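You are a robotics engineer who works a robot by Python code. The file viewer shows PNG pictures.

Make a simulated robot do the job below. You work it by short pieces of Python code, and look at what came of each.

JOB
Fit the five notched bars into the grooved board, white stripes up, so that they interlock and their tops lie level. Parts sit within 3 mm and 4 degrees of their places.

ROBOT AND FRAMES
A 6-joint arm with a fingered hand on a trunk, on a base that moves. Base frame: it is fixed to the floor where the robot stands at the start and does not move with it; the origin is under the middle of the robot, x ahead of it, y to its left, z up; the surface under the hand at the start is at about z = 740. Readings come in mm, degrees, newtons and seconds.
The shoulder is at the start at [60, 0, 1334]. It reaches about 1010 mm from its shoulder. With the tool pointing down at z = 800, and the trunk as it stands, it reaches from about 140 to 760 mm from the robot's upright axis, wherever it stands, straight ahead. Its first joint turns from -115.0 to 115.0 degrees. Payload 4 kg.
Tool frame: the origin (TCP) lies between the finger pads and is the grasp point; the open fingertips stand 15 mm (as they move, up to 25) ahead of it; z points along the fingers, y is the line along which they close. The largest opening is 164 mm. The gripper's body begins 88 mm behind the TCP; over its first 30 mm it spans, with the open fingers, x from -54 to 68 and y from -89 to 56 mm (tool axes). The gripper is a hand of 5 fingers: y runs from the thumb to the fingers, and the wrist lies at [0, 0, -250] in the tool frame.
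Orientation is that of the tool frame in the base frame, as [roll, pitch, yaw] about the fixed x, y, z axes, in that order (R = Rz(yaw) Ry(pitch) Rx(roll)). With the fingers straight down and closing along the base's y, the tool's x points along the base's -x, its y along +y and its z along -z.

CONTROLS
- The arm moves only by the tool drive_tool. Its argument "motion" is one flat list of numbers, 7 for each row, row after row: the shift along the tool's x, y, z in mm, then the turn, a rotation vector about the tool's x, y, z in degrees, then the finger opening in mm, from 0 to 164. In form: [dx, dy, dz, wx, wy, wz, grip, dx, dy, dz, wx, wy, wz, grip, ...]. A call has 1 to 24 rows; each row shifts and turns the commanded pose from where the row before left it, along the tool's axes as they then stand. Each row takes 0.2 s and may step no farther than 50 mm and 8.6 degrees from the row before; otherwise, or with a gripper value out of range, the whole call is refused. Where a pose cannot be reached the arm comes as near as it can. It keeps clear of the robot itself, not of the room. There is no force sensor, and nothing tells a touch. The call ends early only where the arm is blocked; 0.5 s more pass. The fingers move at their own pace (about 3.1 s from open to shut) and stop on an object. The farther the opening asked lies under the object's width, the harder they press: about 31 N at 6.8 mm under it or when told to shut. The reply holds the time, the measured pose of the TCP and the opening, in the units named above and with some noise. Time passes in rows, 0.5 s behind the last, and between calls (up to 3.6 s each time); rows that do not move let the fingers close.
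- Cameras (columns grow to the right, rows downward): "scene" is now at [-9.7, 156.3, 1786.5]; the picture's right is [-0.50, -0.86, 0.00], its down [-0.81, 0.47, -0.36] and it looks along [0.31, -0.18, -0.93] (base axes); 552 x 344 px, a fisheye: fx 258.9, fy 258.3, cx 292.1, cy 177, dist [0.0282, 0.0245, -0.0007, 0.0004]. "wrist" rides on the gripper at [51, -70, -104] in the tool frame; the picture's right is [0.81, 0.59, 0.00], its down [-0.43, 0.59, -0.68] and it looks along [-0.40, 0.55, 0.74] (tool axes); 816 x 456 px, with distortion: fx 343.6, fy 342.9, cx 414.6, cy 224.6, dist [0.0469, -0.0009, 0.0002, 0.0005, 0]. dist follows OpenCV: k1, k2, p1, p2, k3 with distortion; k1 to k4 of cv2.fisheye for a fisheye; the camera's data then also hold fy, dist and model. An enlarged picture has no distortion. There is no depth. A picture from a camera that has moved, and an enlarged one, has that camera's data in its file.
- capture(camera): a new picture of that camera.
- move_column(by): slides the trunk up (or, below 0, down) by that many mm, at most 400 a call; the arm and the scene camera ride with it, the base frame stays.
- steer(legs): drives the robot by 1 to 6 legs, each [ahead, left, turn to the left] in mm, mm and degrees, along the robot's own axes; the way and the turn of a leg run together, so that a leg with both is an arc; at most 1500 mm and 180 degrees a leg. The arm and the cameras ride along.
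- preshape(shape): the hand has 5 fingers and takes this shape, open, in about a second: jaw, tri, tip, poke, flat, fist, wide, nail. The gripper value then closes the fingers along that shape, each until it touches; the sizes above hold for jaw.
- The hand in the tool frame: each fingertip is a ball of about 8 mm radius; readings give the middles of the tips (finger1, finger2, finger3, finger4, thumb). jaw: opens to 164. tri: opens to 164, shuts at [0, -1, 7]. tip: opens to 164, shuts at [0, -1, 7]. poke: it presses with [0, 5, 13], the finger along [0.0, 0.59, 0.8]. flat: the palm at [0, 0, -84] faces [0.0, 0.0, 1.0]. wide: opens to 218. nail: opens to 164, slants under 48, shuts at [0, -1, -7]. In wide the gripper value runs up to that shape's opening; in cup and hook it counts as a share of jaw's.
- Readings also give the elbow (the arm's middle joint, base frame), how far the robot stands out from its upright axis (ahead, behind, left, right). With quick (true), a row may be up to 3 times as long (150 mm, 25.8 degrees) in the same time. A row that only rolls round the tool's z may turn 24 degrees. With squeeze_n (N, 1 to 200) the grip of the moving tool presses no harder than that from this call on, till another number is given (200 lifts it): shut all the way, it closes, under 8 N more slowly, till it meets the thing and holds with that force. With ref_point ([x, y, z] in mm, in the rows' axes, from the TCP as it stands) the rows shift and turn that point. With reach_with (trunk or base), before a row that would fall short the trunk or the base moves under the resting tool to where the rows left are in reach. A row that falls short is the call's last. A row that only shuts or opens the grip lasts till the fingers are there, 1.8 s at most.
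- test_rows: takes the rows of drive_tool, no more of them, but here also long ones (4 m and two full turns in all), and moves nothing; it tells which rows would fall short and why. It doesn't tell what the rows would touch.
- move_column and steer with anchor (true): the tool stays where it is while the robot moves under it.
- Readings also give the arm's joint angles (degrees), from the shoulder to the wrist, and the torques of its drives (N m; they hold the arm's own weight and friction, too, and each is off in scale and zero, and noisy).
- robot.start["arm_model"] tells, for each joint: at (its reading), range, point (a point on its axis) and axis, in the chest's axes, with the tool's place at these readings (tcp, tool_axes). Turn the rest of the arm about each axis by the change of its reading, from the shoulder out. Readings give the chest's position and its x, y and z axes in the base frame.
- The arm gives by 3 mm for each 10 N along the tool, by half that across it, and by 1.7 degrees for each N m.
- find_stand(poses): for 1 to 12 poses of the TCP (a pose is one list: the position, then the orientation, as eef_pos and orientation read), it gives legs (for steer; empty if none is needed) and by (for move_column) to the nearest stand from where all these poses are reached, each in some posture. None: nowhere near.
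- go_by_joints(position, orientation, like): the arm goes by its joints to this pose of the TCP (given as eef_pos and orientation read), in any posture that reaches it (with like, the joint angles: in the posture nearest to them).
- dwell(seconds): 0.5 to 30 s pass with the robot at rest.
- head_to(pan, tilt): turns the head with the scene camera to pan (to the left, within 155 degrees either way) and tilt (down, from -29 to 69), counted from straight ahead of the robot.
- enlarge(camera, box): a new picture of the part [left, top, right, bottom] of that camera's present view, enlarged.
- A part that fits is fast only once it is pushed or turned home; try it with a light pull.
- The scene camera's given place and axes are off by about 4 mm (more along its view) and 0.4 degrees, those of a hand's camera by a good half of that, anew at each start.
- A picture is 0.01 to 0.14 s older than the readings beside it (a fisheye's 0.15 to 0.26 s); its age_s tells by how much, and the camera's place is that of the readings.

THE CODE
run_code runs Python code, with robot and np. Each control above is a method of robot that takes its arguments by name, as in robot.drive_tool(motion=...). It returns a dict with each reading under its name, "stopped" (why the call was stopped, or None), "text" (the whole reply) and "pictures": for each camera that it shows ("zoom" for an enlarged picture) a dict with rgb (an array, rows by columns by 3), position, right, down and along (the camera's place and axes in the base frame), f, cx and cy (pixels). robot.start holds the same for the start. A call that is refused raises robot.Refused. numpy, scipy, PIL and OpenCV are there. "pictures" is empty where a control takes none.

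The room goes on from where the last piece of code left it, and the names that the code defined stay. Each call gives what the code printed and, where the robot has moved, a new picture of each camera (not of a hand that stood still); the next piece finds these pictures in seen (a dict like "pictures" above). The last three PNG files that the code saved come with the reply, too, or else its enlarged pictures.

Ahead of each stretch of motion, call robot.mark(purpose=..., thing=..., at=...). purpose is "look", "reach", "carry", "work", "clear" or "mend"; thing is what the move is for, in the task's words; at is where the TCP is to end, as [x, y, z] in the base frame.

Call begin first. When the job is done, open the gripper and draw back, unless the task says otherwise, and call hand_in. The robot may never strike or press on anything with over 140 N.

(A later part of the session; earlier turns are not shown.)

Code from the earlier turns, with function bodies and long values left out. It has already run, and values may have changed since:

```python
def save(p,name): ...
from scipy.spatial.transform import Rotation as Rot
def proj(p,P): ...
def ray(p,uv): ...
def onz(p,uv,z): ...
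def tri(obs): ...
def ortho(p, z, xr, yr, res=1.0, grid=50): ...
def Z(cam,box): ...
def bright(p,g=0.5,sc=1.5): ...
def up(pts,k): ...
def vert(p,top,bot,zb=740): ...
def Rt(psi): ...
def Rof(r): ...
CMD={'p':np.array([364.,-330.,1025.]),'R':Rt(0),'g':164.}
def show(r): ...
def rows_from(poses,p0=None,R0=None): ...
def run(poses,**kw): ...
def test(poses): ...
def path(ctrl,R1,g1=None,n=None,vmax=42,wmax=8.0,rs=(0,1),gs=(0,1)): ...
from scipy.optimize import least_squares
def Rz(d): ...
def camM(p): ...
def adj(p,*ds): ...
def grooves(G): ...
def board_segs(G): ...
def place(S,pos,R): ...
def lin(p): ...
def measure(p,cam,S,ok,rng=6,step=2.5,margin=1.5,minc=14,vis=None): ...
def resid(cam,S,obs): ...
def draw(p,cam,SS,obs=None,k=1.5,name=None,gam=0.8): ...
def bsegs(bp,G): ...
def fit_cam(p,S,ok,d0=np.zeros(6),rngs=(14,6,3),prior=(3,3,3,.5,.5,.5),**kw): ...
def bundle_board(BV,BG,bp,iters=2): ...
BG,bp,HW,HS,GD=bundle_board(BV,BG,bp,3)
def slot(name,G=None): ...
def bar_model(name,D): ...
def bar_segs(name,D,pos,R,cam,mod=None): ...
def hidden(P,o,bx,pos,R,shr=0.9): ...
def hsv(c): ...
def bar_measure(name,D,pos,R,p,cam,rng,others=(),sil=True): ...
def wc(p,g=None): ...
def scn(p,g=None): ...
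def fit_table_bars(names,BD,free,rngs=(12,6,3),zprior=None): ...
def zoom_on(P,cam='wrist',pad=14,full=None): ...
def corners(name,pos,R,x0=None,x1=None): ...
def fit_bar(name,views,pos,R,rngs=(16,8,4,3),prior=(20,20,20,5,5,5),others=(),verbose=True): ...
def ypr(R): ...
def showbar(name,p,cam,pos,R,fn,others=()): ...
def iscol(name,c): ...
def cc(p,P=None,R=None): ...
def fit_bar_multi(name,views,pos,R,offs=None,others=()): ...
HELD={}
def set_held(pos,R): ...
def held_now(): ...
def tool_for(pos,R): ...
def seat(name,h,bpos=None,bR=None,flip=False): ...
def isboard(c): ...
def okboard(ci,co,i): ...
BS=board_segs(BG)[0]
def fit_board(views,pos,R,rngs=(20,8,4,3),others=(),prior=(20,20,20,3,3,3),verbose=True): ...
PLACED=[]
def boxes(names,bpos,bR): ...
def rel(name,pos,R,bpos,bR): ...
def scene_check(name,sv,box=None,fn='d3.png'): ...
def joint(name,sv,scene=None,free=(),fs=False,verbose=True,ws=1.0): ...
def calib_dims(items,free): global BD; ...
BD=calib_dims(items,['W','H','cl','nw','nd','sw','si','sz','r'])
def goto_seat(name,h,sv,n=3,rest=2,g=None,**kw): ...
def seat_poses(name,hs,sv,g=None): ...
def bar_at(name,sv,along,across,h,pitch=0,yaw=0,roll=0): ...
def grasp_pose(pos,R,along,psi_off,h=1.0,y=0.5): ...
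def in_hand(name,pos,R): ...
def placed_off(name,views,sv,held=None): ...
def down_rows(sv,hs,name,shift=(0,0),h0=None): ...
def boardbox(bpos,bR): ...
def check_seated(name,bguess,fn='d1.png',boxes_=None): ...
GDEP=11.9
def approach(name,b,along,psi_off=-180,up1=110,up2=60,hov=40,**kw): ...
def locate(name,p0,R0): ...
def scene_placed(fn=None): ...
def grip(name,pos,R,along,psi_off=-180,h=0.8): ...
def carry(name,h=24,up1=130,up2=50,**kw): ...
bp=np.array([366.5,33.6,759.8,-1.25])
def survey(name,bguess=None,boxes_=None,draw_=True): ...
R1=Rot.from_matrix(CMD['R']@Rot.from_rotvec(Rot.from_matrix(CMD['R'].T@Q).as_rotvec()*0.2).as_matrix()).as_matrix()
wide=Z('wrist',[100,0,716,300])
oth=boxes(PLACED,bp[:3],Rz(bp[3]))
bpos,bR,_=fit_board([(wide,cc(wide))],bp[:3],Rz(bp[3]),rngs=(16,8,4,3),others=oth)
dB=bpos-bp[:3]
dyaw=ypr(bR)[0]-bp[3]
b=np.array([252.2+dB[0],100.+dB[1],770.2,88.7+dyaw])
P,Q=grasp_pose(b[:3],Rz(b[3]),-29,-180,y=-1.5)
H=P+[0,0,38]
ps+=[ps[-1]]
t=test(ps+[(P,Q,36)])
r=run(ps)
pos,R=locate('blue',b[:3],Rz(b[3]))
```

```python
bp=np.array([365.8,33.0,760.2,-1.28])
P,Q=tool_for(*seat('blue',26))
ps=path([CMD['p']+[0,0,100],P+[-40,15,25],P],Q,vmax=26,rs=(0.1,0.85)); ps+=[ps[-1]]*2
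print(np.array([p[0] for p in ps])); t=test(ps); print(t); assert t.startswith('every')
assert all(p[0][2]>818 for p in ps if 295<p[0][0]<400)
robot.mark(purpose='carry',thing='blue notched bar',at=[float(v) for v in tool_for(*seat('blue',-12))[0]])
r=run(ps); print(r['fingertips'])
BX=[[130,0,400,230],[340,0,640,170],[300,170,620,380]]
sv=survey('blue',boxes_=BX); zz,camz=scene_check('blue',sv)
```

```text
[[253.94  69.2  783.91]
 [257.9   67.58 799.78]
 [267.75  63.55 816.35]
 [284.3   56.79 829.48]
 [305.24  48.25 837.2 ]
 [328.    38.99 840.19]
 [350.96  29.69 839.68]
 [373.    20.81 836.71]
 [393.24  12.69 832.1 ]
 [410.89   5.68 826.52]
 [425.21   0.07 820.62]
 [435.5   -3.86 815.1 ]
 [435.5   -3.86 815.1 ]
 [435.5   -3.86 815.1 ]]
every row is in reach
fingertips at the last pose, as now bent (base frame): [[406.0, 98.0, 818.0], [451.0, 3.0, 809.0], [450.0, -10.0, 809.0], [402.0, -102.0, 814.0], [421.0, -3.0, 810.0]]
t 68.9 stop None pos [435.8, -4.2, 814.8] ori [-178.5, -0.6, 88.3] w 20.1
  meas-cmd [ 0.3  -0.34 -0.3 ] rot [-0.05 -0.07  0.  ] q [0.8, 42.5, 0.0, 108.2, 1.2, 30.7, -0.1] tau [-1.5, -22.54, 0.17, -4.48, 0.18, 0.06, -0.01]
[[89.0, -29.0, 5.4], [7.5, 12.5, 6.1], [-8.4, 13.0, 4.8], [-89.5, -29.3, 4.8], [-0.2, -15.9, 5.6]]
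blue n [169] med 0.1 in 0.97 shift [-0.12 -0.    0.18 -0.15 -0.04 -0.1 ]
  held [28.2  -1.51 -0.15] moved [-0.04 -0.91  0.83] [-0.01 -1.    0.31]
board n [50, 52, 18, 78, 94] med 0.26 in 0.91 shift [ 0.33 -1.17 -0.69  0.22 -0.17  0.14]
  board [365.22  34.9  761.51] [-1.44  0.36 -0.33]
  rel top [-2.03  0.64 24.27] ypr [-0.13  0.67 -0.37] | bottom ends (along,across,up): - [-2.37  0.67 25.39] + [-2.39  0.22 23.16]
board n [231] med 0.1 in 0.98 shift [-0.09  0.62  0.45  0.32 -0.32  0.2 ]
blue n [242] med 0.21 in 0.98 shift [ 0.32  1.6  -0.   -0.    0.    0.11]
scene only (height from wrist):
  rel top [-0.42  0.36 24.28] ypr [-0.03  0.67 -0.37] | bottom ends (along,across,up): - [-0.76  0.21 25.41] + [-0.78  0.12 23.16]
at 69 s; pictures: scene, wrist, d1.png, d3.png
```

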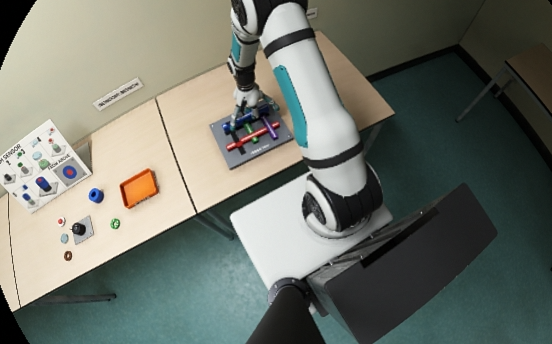

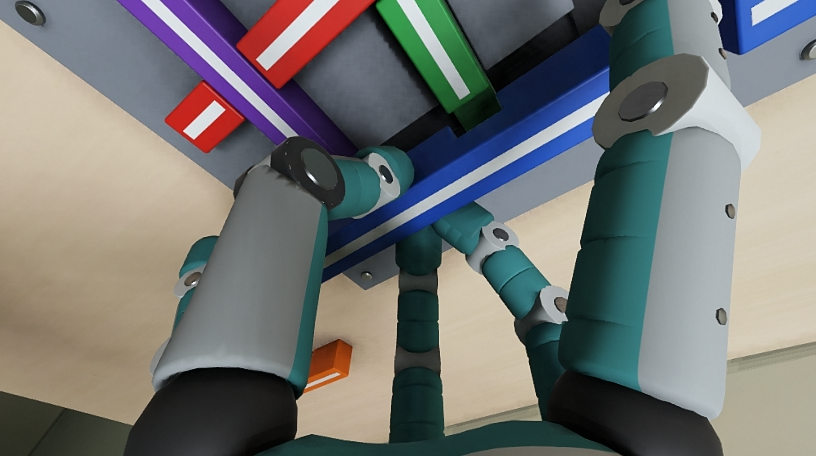

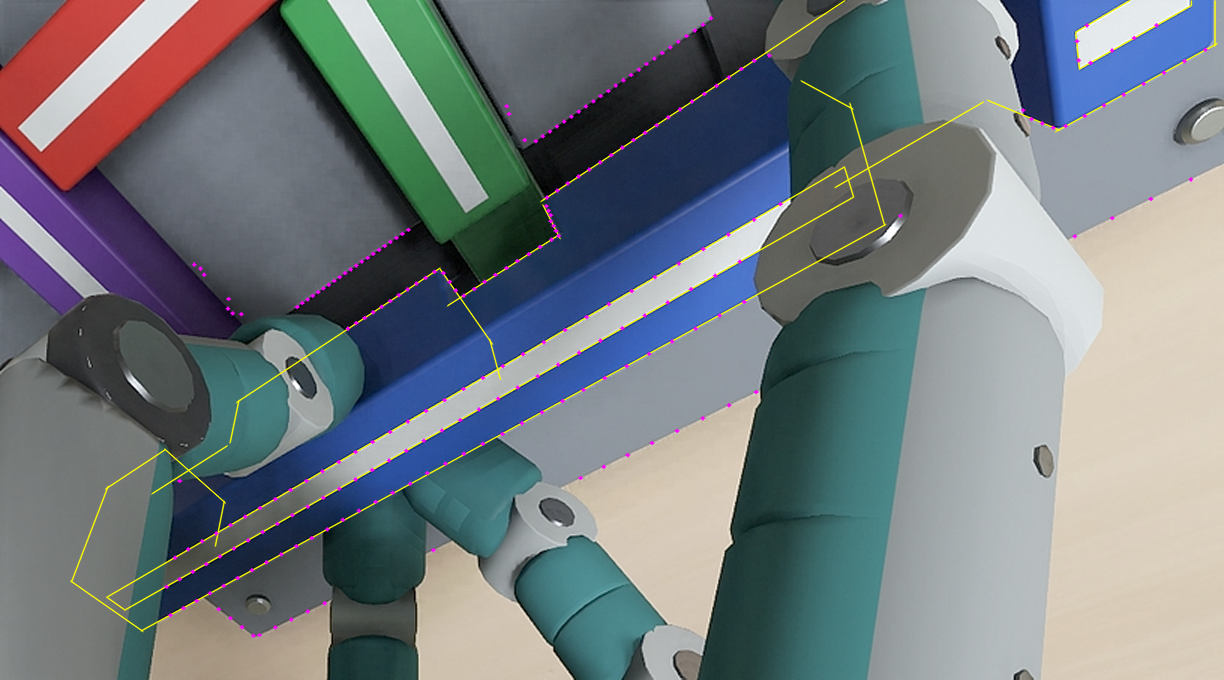

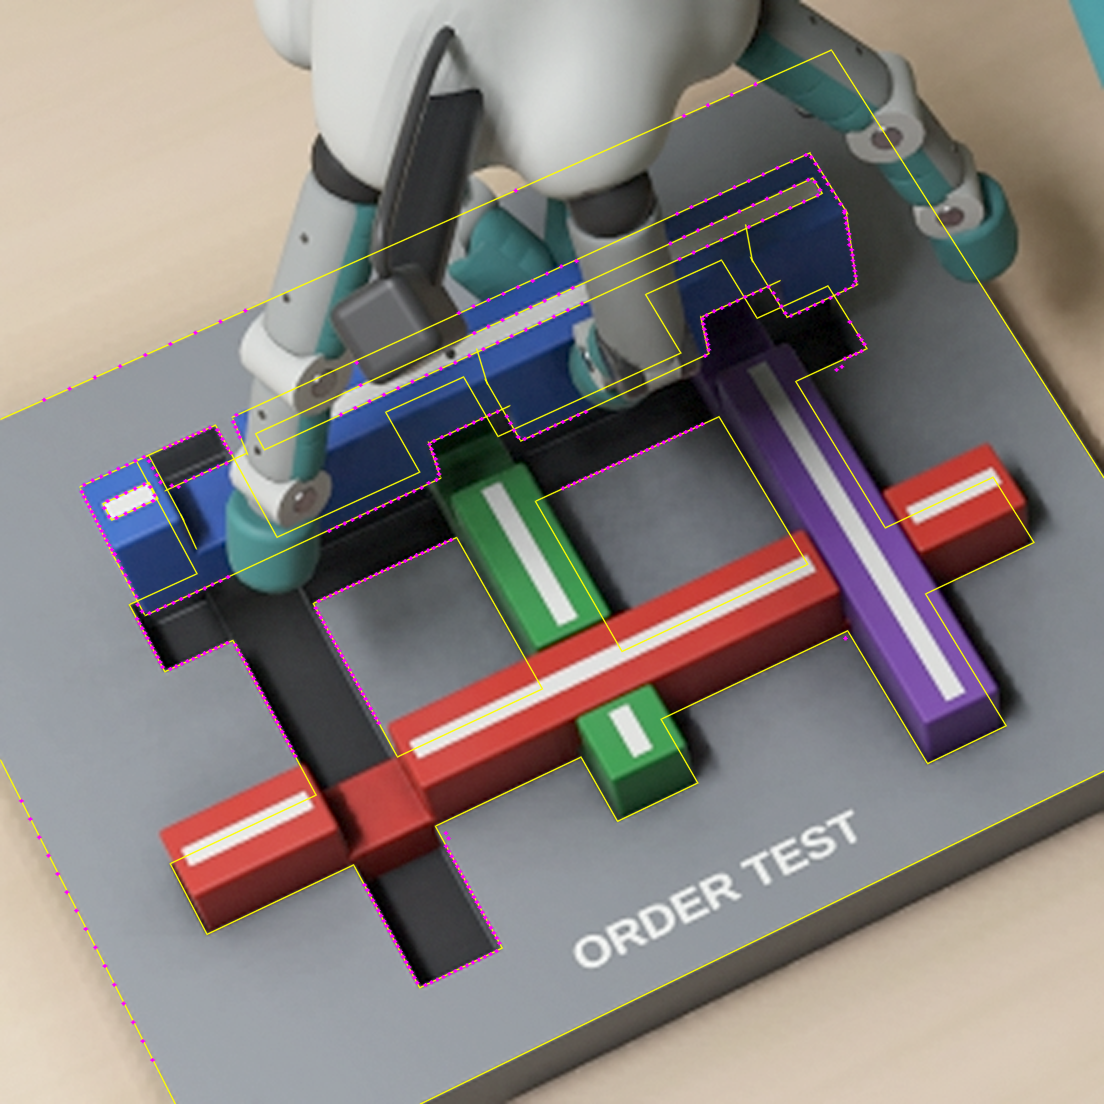

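```python
OFF={'green':np.array([-0.05,-0.48,0.]),'red':np.array([0.1,0.4,0.05]),'purple':np.array([-0.36,-0.16,-0.24])}
def placed_pose(nm,off,bpos,bR,dz=0):
    P0,R0=seat(nm,-GDEP+dz,bpos,bR); return P0+R0@np.array([off[0],off[1],0]),R0@Rz(off[2])
def survey2(name,bguess,boxes_=None,use_scene_for_held=True,fn='d1.png'):
    fw=robot.capture(camera='wrist')['pictures']['wrist']; fs_=robot.capture(camera='scene')['pictures']['scene']
    bpos,bR=bguess; pos,R=held_now()
    zb=zoom_on(corners(name,pos,R),full=fw,pad=25)
    zs=[Z('wrist',b) for b in (boxes_ or [[0,0,400,230],[300,0,640,190],[300,170,620,380]])]+[zb]
    o2=boxes(PLACED,bpos,bR)+boardbox(bpos,bR)
    pos,R=fit_bar_multi(name,[(zb,cc(zb))],pos,R,offs=[(0,0,0),(0,-2,1),(0,2,-1)],others=o2)
    zsn=zoom_on(np.r_[place(BS[:-4],bpos,bR)[:,0],corners(name,pos,R)],'scene',pad=6,full=fs_); cs=adj(zsn,HS)
    b2,R2,_=fit_board([(zsn,cs)],bpos,bR,rngs=(10,5),others=[(bar_model(name,BD)[2],pos,R)]+boxes(PLACED,bpos,bR),prior=(3,3,1,.1,.1,.5),verbose=False)
    Qc=bR@R2.T; cs=dict(cs); cs['position']=bpos+Qc@(cs['position']-b2)
    for k in('right','down','along'): cs[k]=Qc@cs[k]
    # unknowns: held bar in the wrist's frame (6), board in the wrist's frame (6), scene camera against the board (6), placed offsets
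    n=len(PLACED); x=np.r_[np.zeros(18),np.concatenate([OFF[k] for k in PLACED])]; x0=x.copy()
    rot=lambda v:Rot.from_rotvec(np.radians(v)).as_matrix(); mods={k:bar_model(k,BD) for k in PLACED+[name]}
    def un(x):
        H=(pos+x[:3],rot(x[3:6])@R); Q=rot(x[9:12]); B=(bpos+x[6:9],Q@bR); c=adj(cs,x[12:18]); c['position']=B[0]+Q@(c['position']-bpos)
        for k in('right','down','along'): c[k]=Q@c[k]
        T={k:placed_pose(k,x[18+3*i:21+3*i],*B) for i,k in enumerate(PLACED)}; T[name]=H
        return B,T,[(z,cc(z)) for z in zs]+[(zsn,c)]
    for rg in(16,8,4,3):
        B,T,V=un(x); OBS=[]
        for vi,(z,cam) in enumerate(V):
            rr=rg if vi<len(V)-1 else min(rg,5); allb=[(mods[k][2],*T[k]) for k in T]
            def vis(Pp,i):
                v=np.ones(len(Pp),bool)
                for bx,ps_,R_ in allb: v&=~hidden(Pp,np.array(cam['position']),bx,ps_,R_,shr=-2.0)
                return v
            ob={'B':measure(z,cam,place(BS,*B),okboard,rng=rr,step=1.5,minc=12,vis=vis)}
            for k in T:
                if k==name and vi==len(V)-1 and not use_scene_for_held: continue
                ob[k]=bar_measure(k,BD,*T[k],z,cam,rr if k!=name else min(rr,5),[(mods[j][2],*T[j]) for j in T if j!=k]+boardbox(*B))[0]
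            OBS.append(ob)
        def F(x,parts=False):
            B,T,V=un(x); SB=place(BS,*B); out={}
            for vi,((z,cam),ob) in enumerate(zip(V,OBS)):
                for k,o in ob.items():
                    if len(o): out[vi,k]=(0.6*resid(cam,SB,o)) if k=='B' else resid(cam,bar_segs(k,BD,*T[k],cam,mods[k])[0],o)
            if parts: return out
            return np.concatenate(list(out.values())+[x[:12]/5,x[12:18]/np.array([5,5,2,.15,.15,.15]),(x[18:]-x0[18:])/0.3])
        x=least_squares(F,x,loss='cauchy' if rg<=8 else 'soft_l1',f_scale=0.4,x_scale='jac',max_nfev=20).x
    B,T,V=un(x); out=F(x,True)
    print({f'{k[0]}{k[1][0]}':(len(v),round(float(np.median(abs(v))),2)) for k,v in out.items()})
    for i,k in enumerate(PLACED): OFF[k]=x[18+3*i:21+3*i]
    old=dict(HELD); set_held(*T[name]); print('  held',HELD['p'],'moved',HELD['p']-old['p'],Rot.from_matrix(HELD['R']@old['R'].T).as_rotvec(degrees=True))
    print('  board',B[0],ypr(B[1]),'offsets',OFF); o=rel(name,*T[name],*B)
    if fn:
        draw(zb,cc(zb),[],np.concatenate(list(OBS[-2].values())),name=fn,gam=0.7); draw(zsn,V[-1][1],[],np.concatenate(list(OBS[-1].values())),name='d3.png',k=2,gam=0.7)
    return dict(pos=T[name][0],R=T[name][1],bpos=B[0],bR=B[1],rel=o,cmd=dict(CMD))
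sv=survey2('blue',(bp[:3],Rz(bp[3])),use_scene_for_held=False)
sv_=survey2('blue',(sv['bpos'],sv['bR']),fn=None)
```

```text
blue n [169] med 0.09 in 0.98 shift [-0.1   0.08  0.15 -0.22 -0.02 -0.15]
{'0B': (32, 0.13), '0g': (14, 0.07), '0r': (127, 0.14), '0p': (71, 0.12), '0b': (7, 0.09), '1B': (48, 0.12), '1g': (72, 0.15), '1r': (21, 0.09), '1b': (86, 0.18), '2B': (19, 0.11), '2b': (68, 0.1), '3B': (68, 0.11), '3g': (77, 0.09), '3r': (54, 0.18), '3p': (21, 0.09), '3b': (170, 0.14), '4B': (232, 0.06), '4g': (125, 0.12), '4r': (279, 0.12), '4p': (133, 0.09)}
  held [28.21 -1.45 -0.11] moved [0.01 0.06 0.04] [-0.05  0.02 -0.02]
  board [365.4   33.28 760.65] [-1.25  0.1   0.05] offsets {'green': array([-0.13, -0.44, -0.08]), 'red': array([0.14, 0.42, 0.11]), 'purple': array([-0.29, -0.02, -0.24])}
  rel top [-0.27  0.57 24.83] ypr [-0.3   1.03 -0.15] | bottom ends (along,across,up): - [-0.8   1.   26.55] + [-0.83 -0.01 23.11]
blue n [169] med 0.09 in 0.96 shift [-0.09  0.07  0.14 -0.19 -0.01 -0.13]
{'0B': (31, 0.13), '0g': (14, 0.07), '0r': (127, 0.14), '0p': (71, 0.12), '0b': (8, 0.22), '1B': (48, 0.08), '1g': (72, 0.15), '1r': (21, 0.07), '1b': (86, 0.15), '2B': (19, 0.09), '2b': (68, 0.12), '3B': (67, 0.13), '3g': (77, 0.09), '3r': (54, 0.18), '3p': (21, 0.1), '3b': (170, 0.14), '4B': (232, 0.06), '4g': (129, 0.14), '4r': (279, 0.13), '4p': (134, 0.12), '4b': (243, 0.16)}
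  held [28.21 -1.39 -0.02] moved [-0.    0.06  0.09] [ 0.04  0.03 -0.02]
  board [365.37  33.31 760.78] [-1.24  0.12  0.11] offsets {'green': array([-0.13, -0.44, -0.1 ]), 'red': array([0.17, 0.4 , 0.1 ]), 'purple': array([-0.26, -0.01, -0.26])}
  rel top [-0.26  0.51 24.64] ypr [-0.29  1.06 -0.13] | bottom ends (along,across,up): - [-0.8   0.92 26.41] + [-0.83 -0.04 22.89]
at 69 s; pictures: d1.png, d3.png
```

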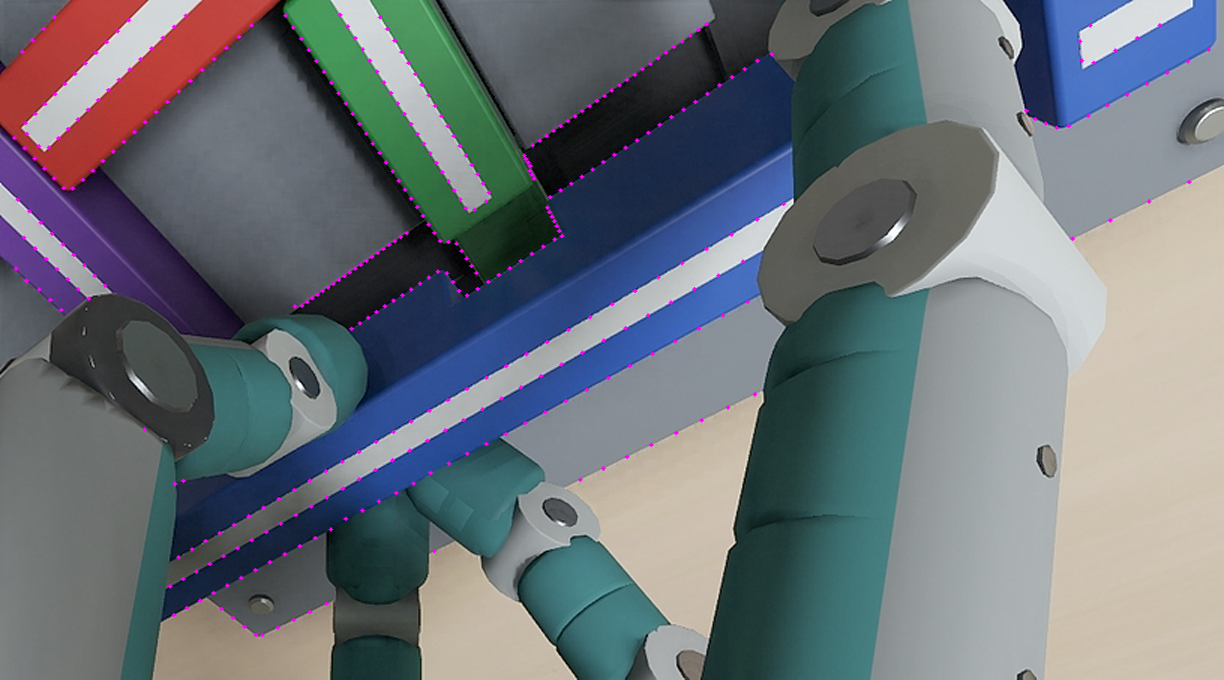

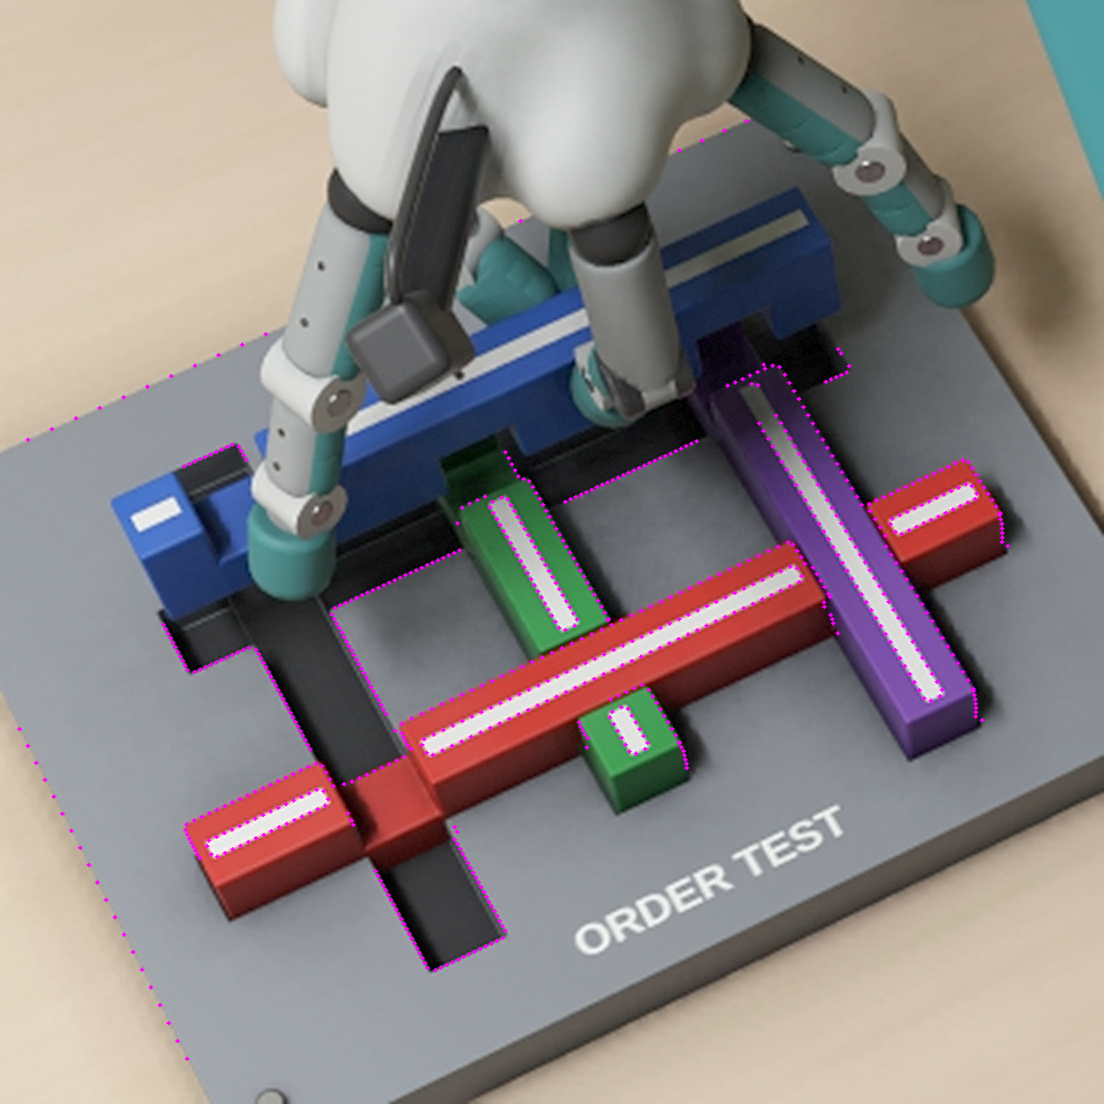

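```python
sv=sv_
def lower_to(name,sv,along,across,h=5.5,n=5):
    P,Q=tool_for(*bar_at(name,sv,along,across,h))
    ps=path([P],Q,n=n,rs=(0,0.5))
    for i in range(n-1):
        a=min(1,(i+1)/3); ps[i]=(np.r_[CMD['p'][:2]+(P[:2]-CMD['p'][:2])*a,ps[i][0][2]],ps[i][1],ps[i][2])
    ps+=[ps[-1]]*2; r=run(ps); print(r['fingertips']); return r
r=lower_to('blue',sv,-0.25,0.12)
sv=survey2('blue',(sv['bpos'],sv['bR']))
```

```text
t 70.5 stop None pos [437.0, -3.9, 795.0] ori [-178.5, -1.8, 88.6] w 19.9
  meas-cmd [ 1.01 -0.09 -0.44] rot [ 0.08 -0.21  0.01] q [1.4, 45.2, 0.0, 107.1, 3.8, 29.1, -3.5] tau [-1.84, -22.59, 0.18, -4.82, 0.21, 0.11, 0.01]
[[89.0, -29.0, 5.4], [7.7, 11.8, 4.8], [-7.5, 12.6, 4.9], [-89.5, -29.3, 4.8], [0.4, -16.9, 6.6]]
blue n [156] med 0.1 in 0.98 shift [-0.01  0.43  0.05 -0.53  0.11 -0.35]
{'0B': (17, 0.24), '0g': (21, 0.16), '0r': (132, 0.16), '0p': (71, 0.17), '0b': (8, 0.11), '1B': (27, 0.1), '1g': (87, 0.12), '1r': (17, 0.29), '1b': (81, 0.16), '2B': (20, 0.07), '2g': (18, 0.08), '2p': (13, 0.26), '2b': (69, 0.19), '3B': (42, 0.12), '3g': (101, 0.07), '3r': (47, 0.1), '3p': (19, 0.18), '3b': (162, 0.14), '4B': (199, 0.07), '4g': (134, 0.13), '4r': (278, 0.12), '4p': (142, 0.15), '4b': (224, 0.15)}
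  held [28.14 -1.63 -0.  ] moved [-0.07 -0.24  0.02] [ 0.09  0.46 -0.01]
  board [365.23  32.95 760.6 ] [-1.31  0.17 -0.13] offsets {'green': array([-0.12, -0.43, -0.06]), 'red': array([0.16, 0.37, 0.11]), 'purple': array([-0.59,  0.01, -0.22])}
  rel top [-0.01  0.25  5.69] ypr [ 0.07 -0.7   0.03] | bottom ends (along,across,up): - [0.36 0.14 4.54] + [0.35 0.39 6.85]
at 71 s; pictures: scene, wrist, d1.png, d3.png
```

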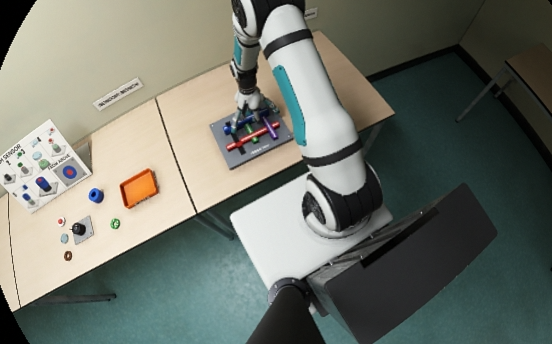

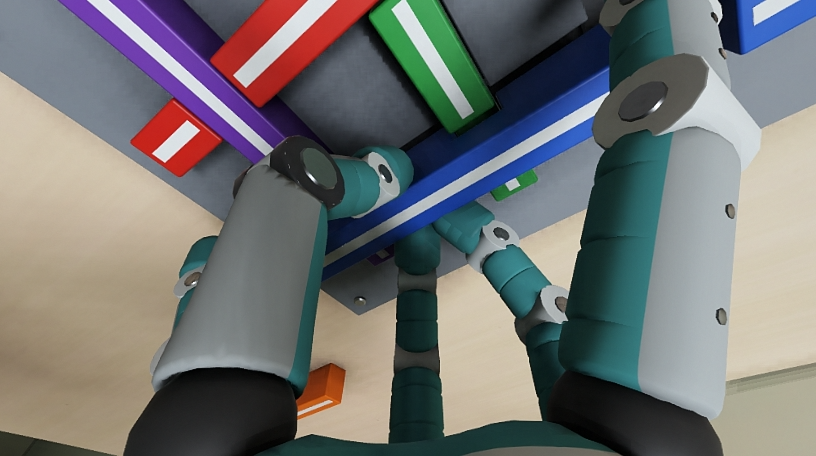

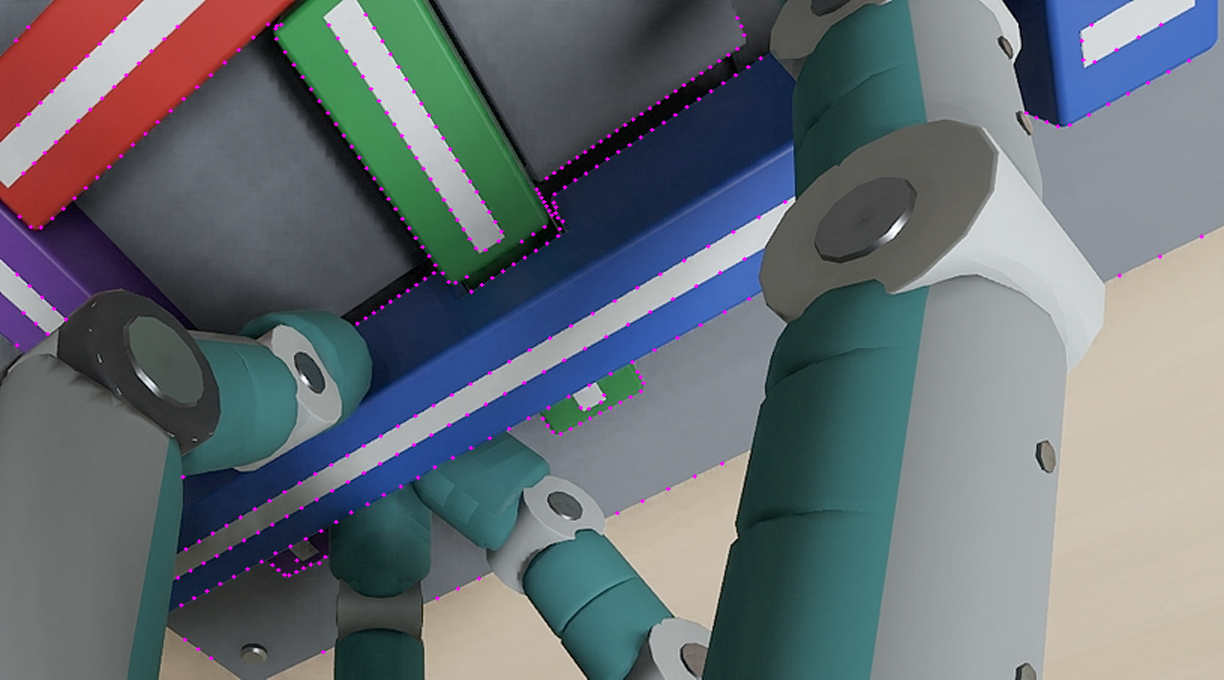

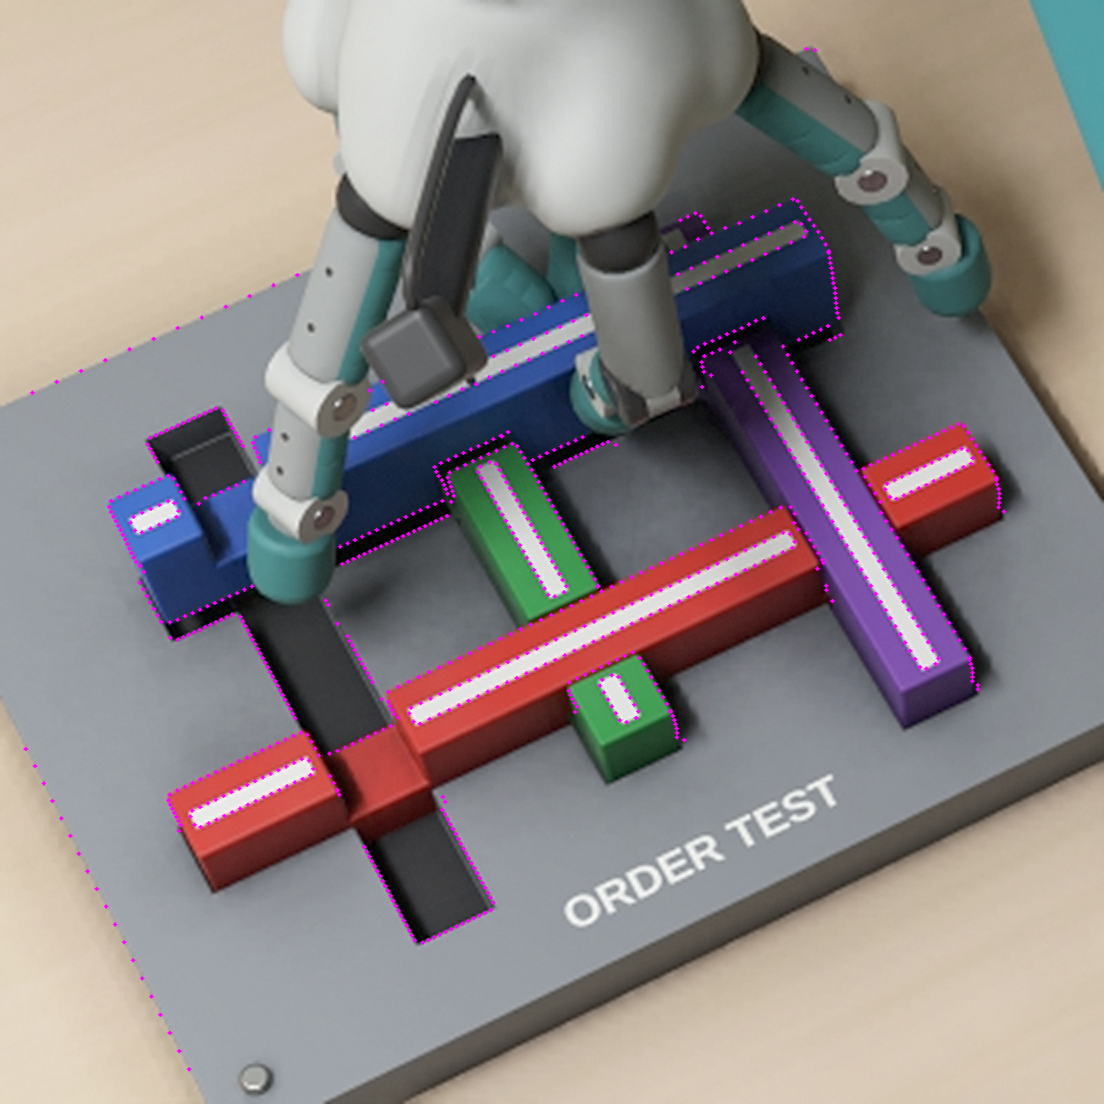

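```python
def enter(name,sv,along,across,hs,pitch=0,yaw=0):
    return run([(*tool_for(*bar_at(name,sv,along,across,h,pitch=pitch,yaw=yaw)),CMD['g']) for h in hs])
r=enter('blue',sv,-0.25,0.18,[5.3,4.2,2.8,1.3,-0.3,-2,-3.5,-3.5],pitch=-0.35)
sv=survey2('blue',(sv['bpos'],sv['bR']))
```

```text
t 72.2 stop None pos [436.7, -3.2, 784.7] ori [-178.1, -1.3, 88.7] w 20.2
  meas-cmd [ 0.72  1.06 -1.71] rot [-0.06  0.23  0.19] q [1.1, 46.6, 0.0, 106.5, 2.8, 28.7, -2.3] tau [-1.16, -22.0, 0.11, -4.33, 0.21, 0.37, -0.08]
blue n [124] med 0.19 in 0.97 shift [-0.   -0.17 -0.01  0.08  0.    0.06]
{'0B': (9, 0.39), '0g': (23, 0.27), '0r': (136, 0.15), '0p': (71, 0.25), '0b': (5, 0.05), '1B': (2, 1.37), '1g': (87, 0.21), '1r': (17, 0.54), '1b': (42, 0.2), '2B': (20, 0.04), '2g': (33, 0.13), '2p': (15, 0.18), '2b': (68, 0.12), '3B': (15, 0.03), '3g': (113, 0.11), '3r': (41, 0.11), '3p': (19, 0.27), '3b': (119, 0.1), '4B': (133, 0.08), '4g': (121, 0.19), '4r': (278, 0.13), '4p': (137, 0.09), '4b': (147, 0.31)}
  held [28.01 -2.08 -0.21] moved [-0.13 -0.45 -0.21] [ 0.08 -0.44 -0.07]
  board [365.3   32.17 760.4 ] [-1.42 -0.16  0.05] offsets {'green': array([-0.14, -0.05,  0.3 ]), 'red': array([0.12, 0.41, 0.12]), 'purple': array([-0.55,  0.09, -0.07])}
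  rel top [ 0.42  0.55 -3.46] ypr [0.19 0.26 0.41] | bottom ends (along,across,up): - [ 0.29  0.45 -3.02] + [ 0.28  1.08 -3.9 ]
at 72 s; pictures: scene, wrist, d1.png, d3.png
```

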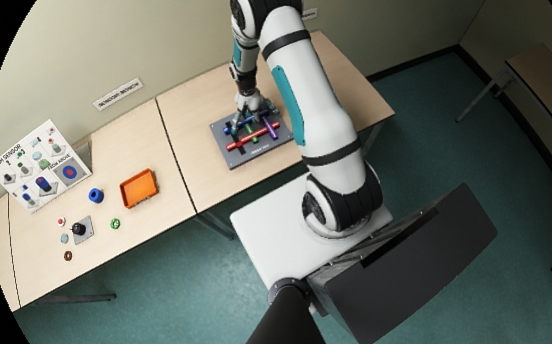

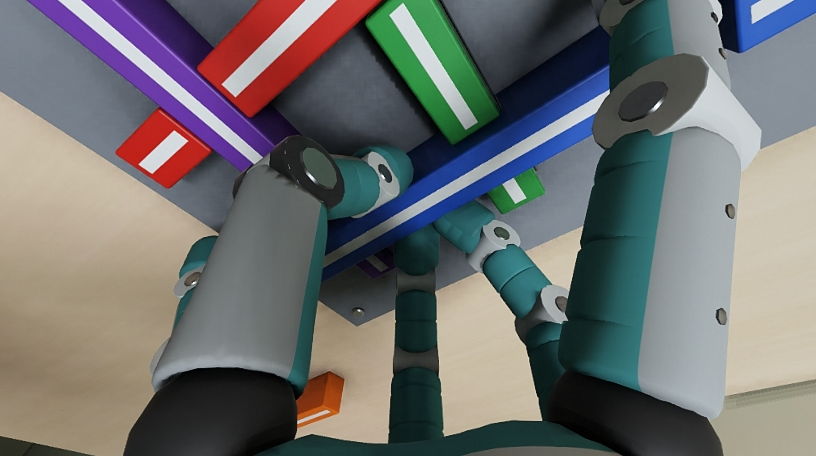

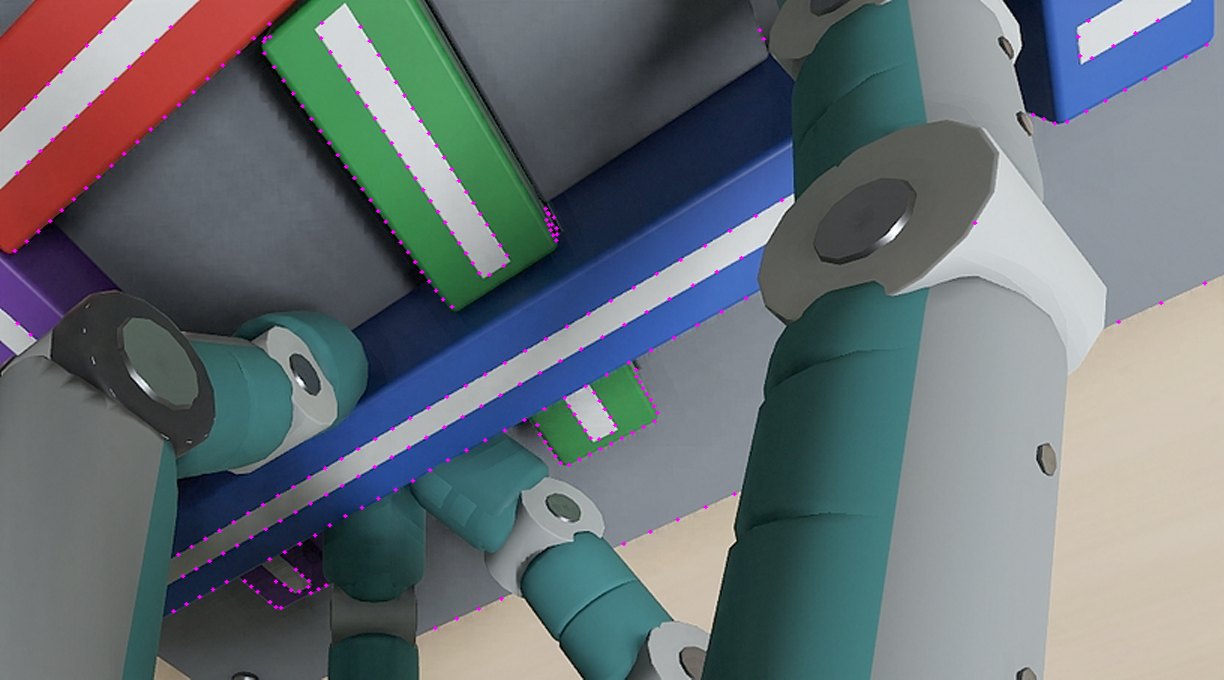

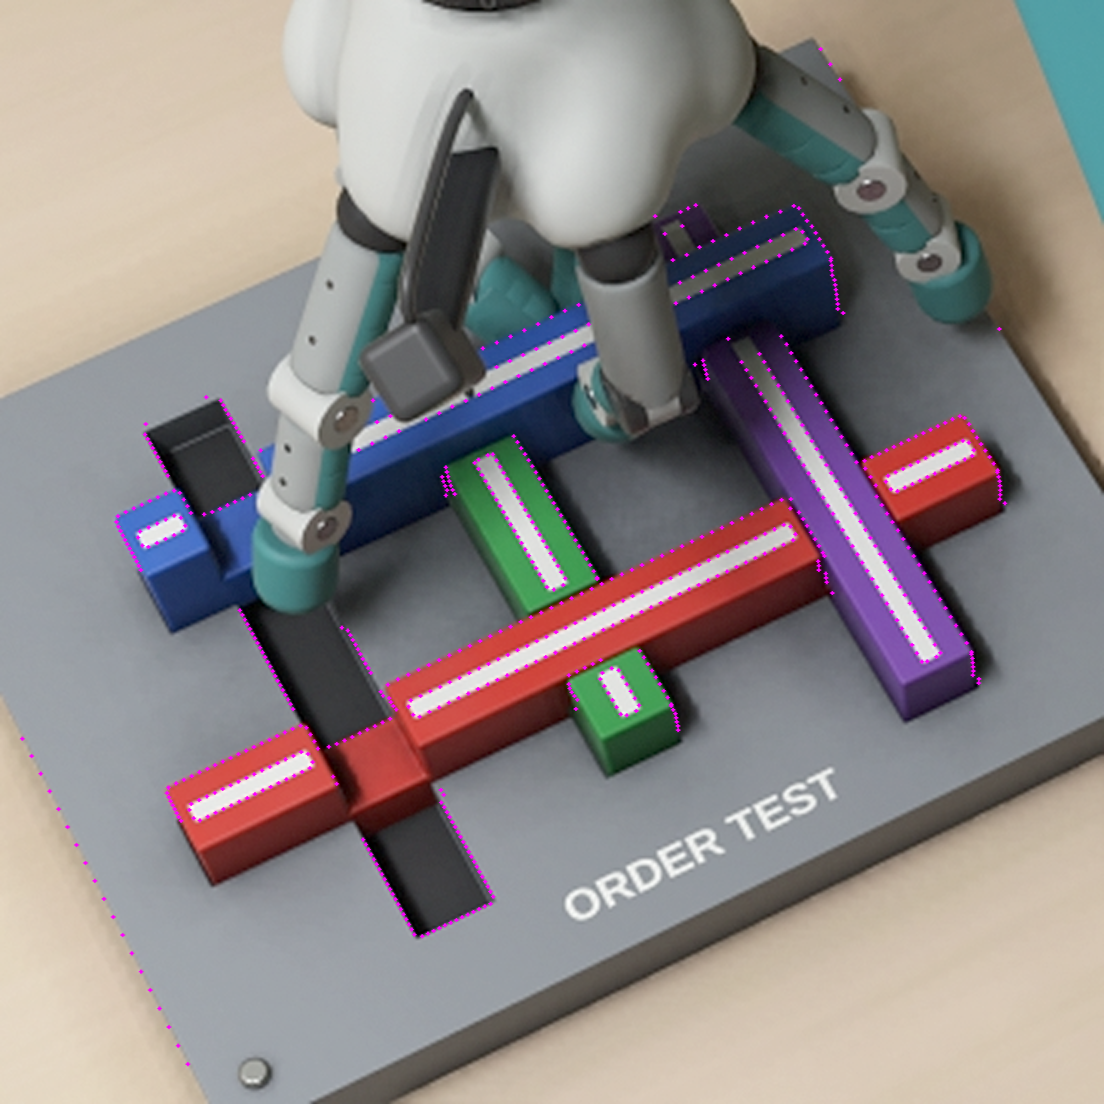

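```python
r=run(down_rows(sv,[-5.5,-7.7,-9.6,-11.0],'blue',(-0.25,-0.4)))
robot.mark(purpose='clear',thing='blue notched bar',at=[float(v) for v in CMD['p']+[0,0,40]])
r=run([(CMD['p'],CMD['R'],34)]); print(r['fingertips'])
svb=survey2('blue',(sv['bpos'],sv['bR']))
```

```text
t 73.5 stop None pos [438.0, -2.9, 778.7] ori [-178.1, -1.3, 88.7] w 20.2
  meas-cmd [ 1.6   1.61 -0.18] rot [-0.06  0.23  0.19] q [1.2, 47.7, 0.0, 106.0, 2.9, 28.1, -2.4] tau [-1.54, -22.26, 0.29, -3.97, 0.27, 0.25, 0.08]
t 75.0 stop None pos [437.9, -2.7, 779.2] ori [-178.1, -1.3, 88.7] w 34.6
  meas-cmd [1.5  1.81 0.32] rot [-0.06  0.23  0.19] q [1.2, 47.6, 0.0, 106.0, 2.9, 28.1, -2.5] tau [-1.28, -21.25, 0.12, -4.62, 0.23, 0.12, -0.01]
[[111.1, -36.4, -9.6], [14.2, 20.7, 5.8], [-14.1, 20.3, 6.8], [-111.7, -35.7, -10.0], [0.0, -24.9, 6.3]]
blue n [134] med 0.06 in 0.99 shift [ 0.06  0.03 -0.09 -0.02 -0.05 -0.01]
{'0B': (7, 0.25), '0g': (20, 0.49), '0r': (136, 0.17), '0p': (64, 0.11), '0b': (7, 0.09), '1B': (3, 0.1), '1g': (91, 0.3), '1r': (15, 0.42), '1b': (49, 0.19), '2B': (22, 0.07), '2g': (40, 0.29), '2p': (38, 0.11), '2b': (77, 0.08), '3B': (22, 0.05), '3g': (128, 0.11), '3r': (42, 0.17), '3p': (36, 0.14), '3b': (132, 0.11), '4B': (169, 0.07), '4g': (142, 0.14), '4r': (277, 0.11), '4p': (166, 0.08), '4b': (130, 0.08)}
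  held [28.18 -1.81  1.31] moved [0.17 0.27 1.52] [-1.15  0.33  0.1 ]
  board [365.56  32.47 760.16] [-1.41 -0.12  0.02] offsets {'green': array([-0.08,  0.35,  0.36]), 'red': array([0.12, 0.24, 0.13]), 'purple': array([-0.11, -0.12, -0.39])}
  rel top [  0.05   0.19 -12.24] ypr [ 0.04 -0.09 -0.78] | bottom ends (along,across,up): - [  0.1   -0.28 -12.38] + [  0.1   -0.15 -12.1 ]
at 75 s; pictures: scene, wrist, d1.png, d3.png
```

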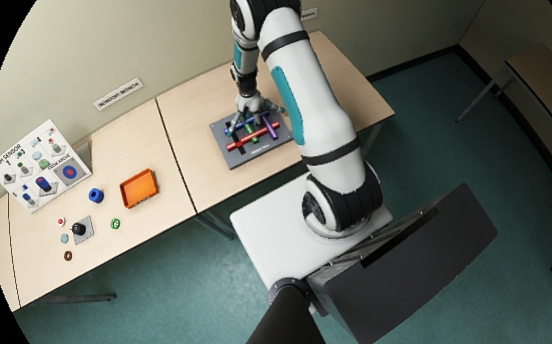

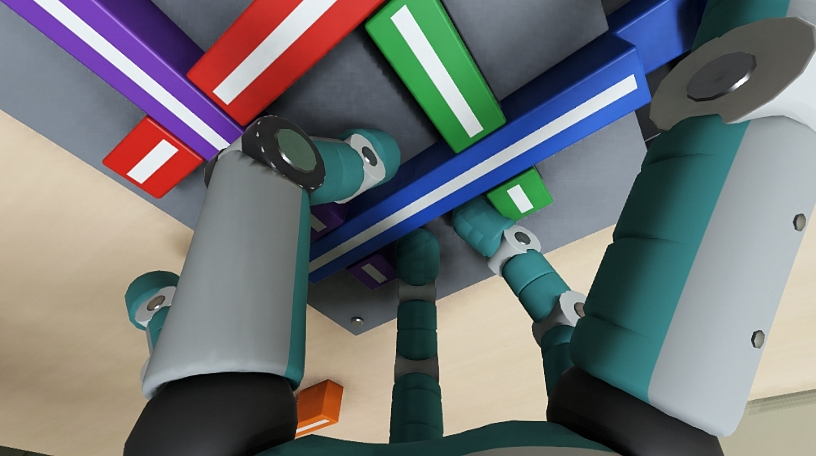

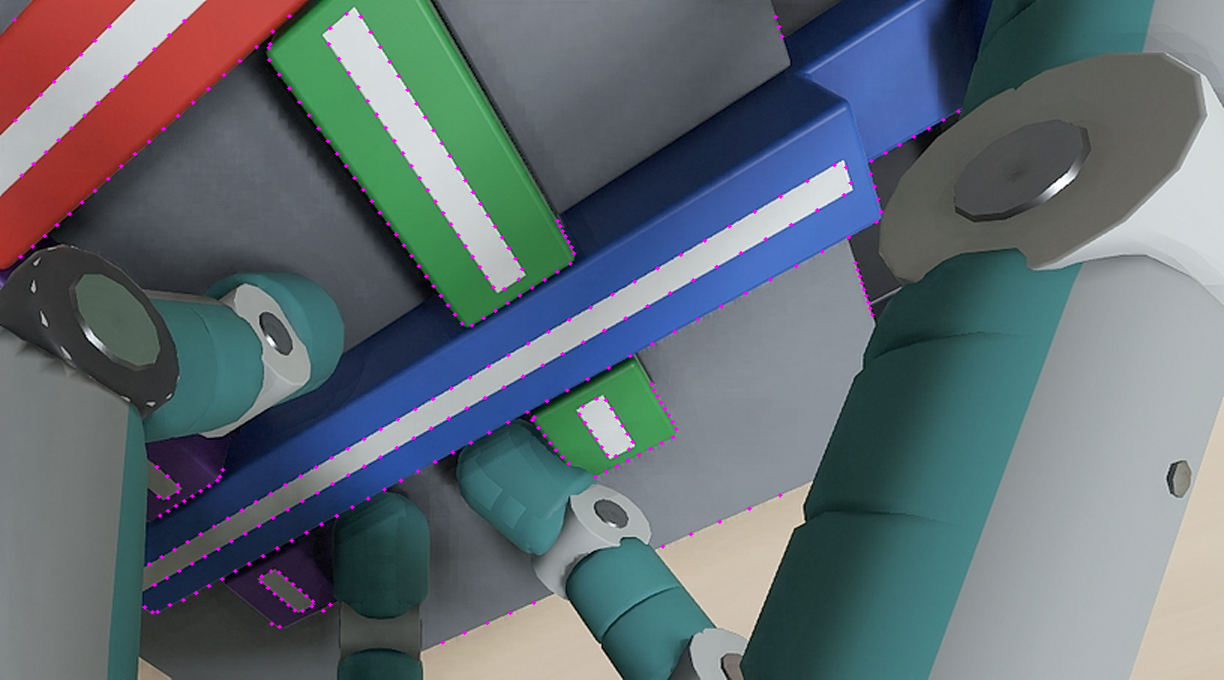

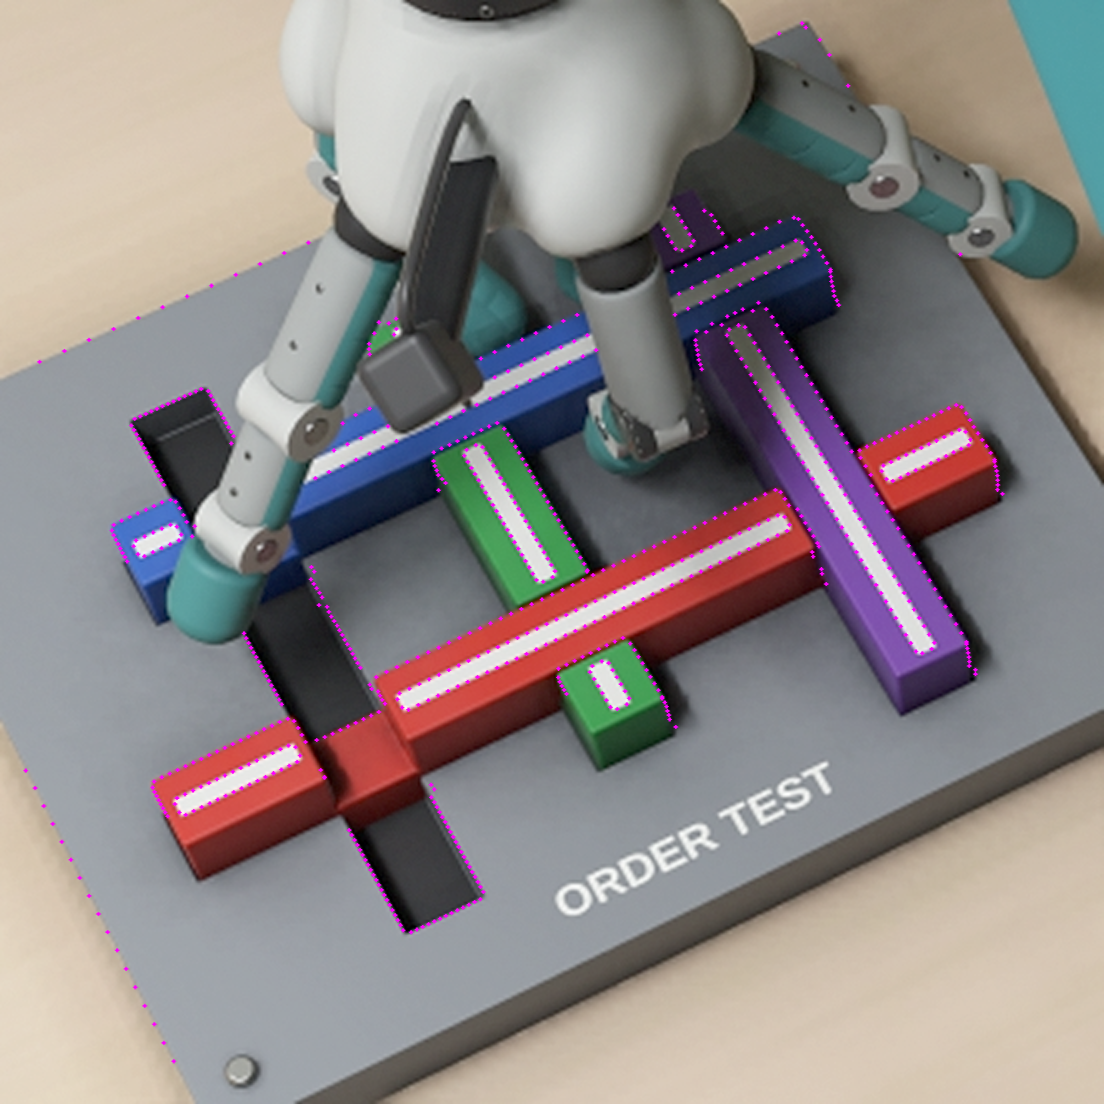

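```python
PLACED.append('blue'); OFF['blue']=np.array([0.1,0.0,0.04])
pos,R=approach('orange',np.array([572.3,-278.5,770.4,89.0-180]),0,psi_off=0,up1=120,up2=50,vmax=38)
```

```text
[ 573.8  -278.53  771.4 ] [ 89.   0. 180.]
13 every row is in reach
fingertips at the last pose, as now bent (base frame): [[541.0, -165.0, 821.0], [595.0, -264.0, 804.0], [596.0, -292.0, 804.0], [537.0, -388.0, 819.0], [550.0, -277.0, 805.0]]
t 78.5 stop None pos [576.0, -278.3, 810.6] ori [-179.9, -0.4, 89.0] w 46.7
  meas-cmd [ 2.2   0.23 -0.8 ] rot [0.4  0.09 0.  ] q [23.8, 67.0, 0.0, 58.8, 0.2, 54.2, -23.0] tau [-1.62, -29.68, 0.13, -7.3, 0.09, -0.02, -0.04]
orange n [200] med 0.08 in 0.99 shift [-0.05 -0.03  0.09 -0.01  0.01 -0.01]
[ 572.02 -278.54  771.71] [-90.77  -0.05   0.23]
at 79 s; pictures: scene, wrist, d1.png
```

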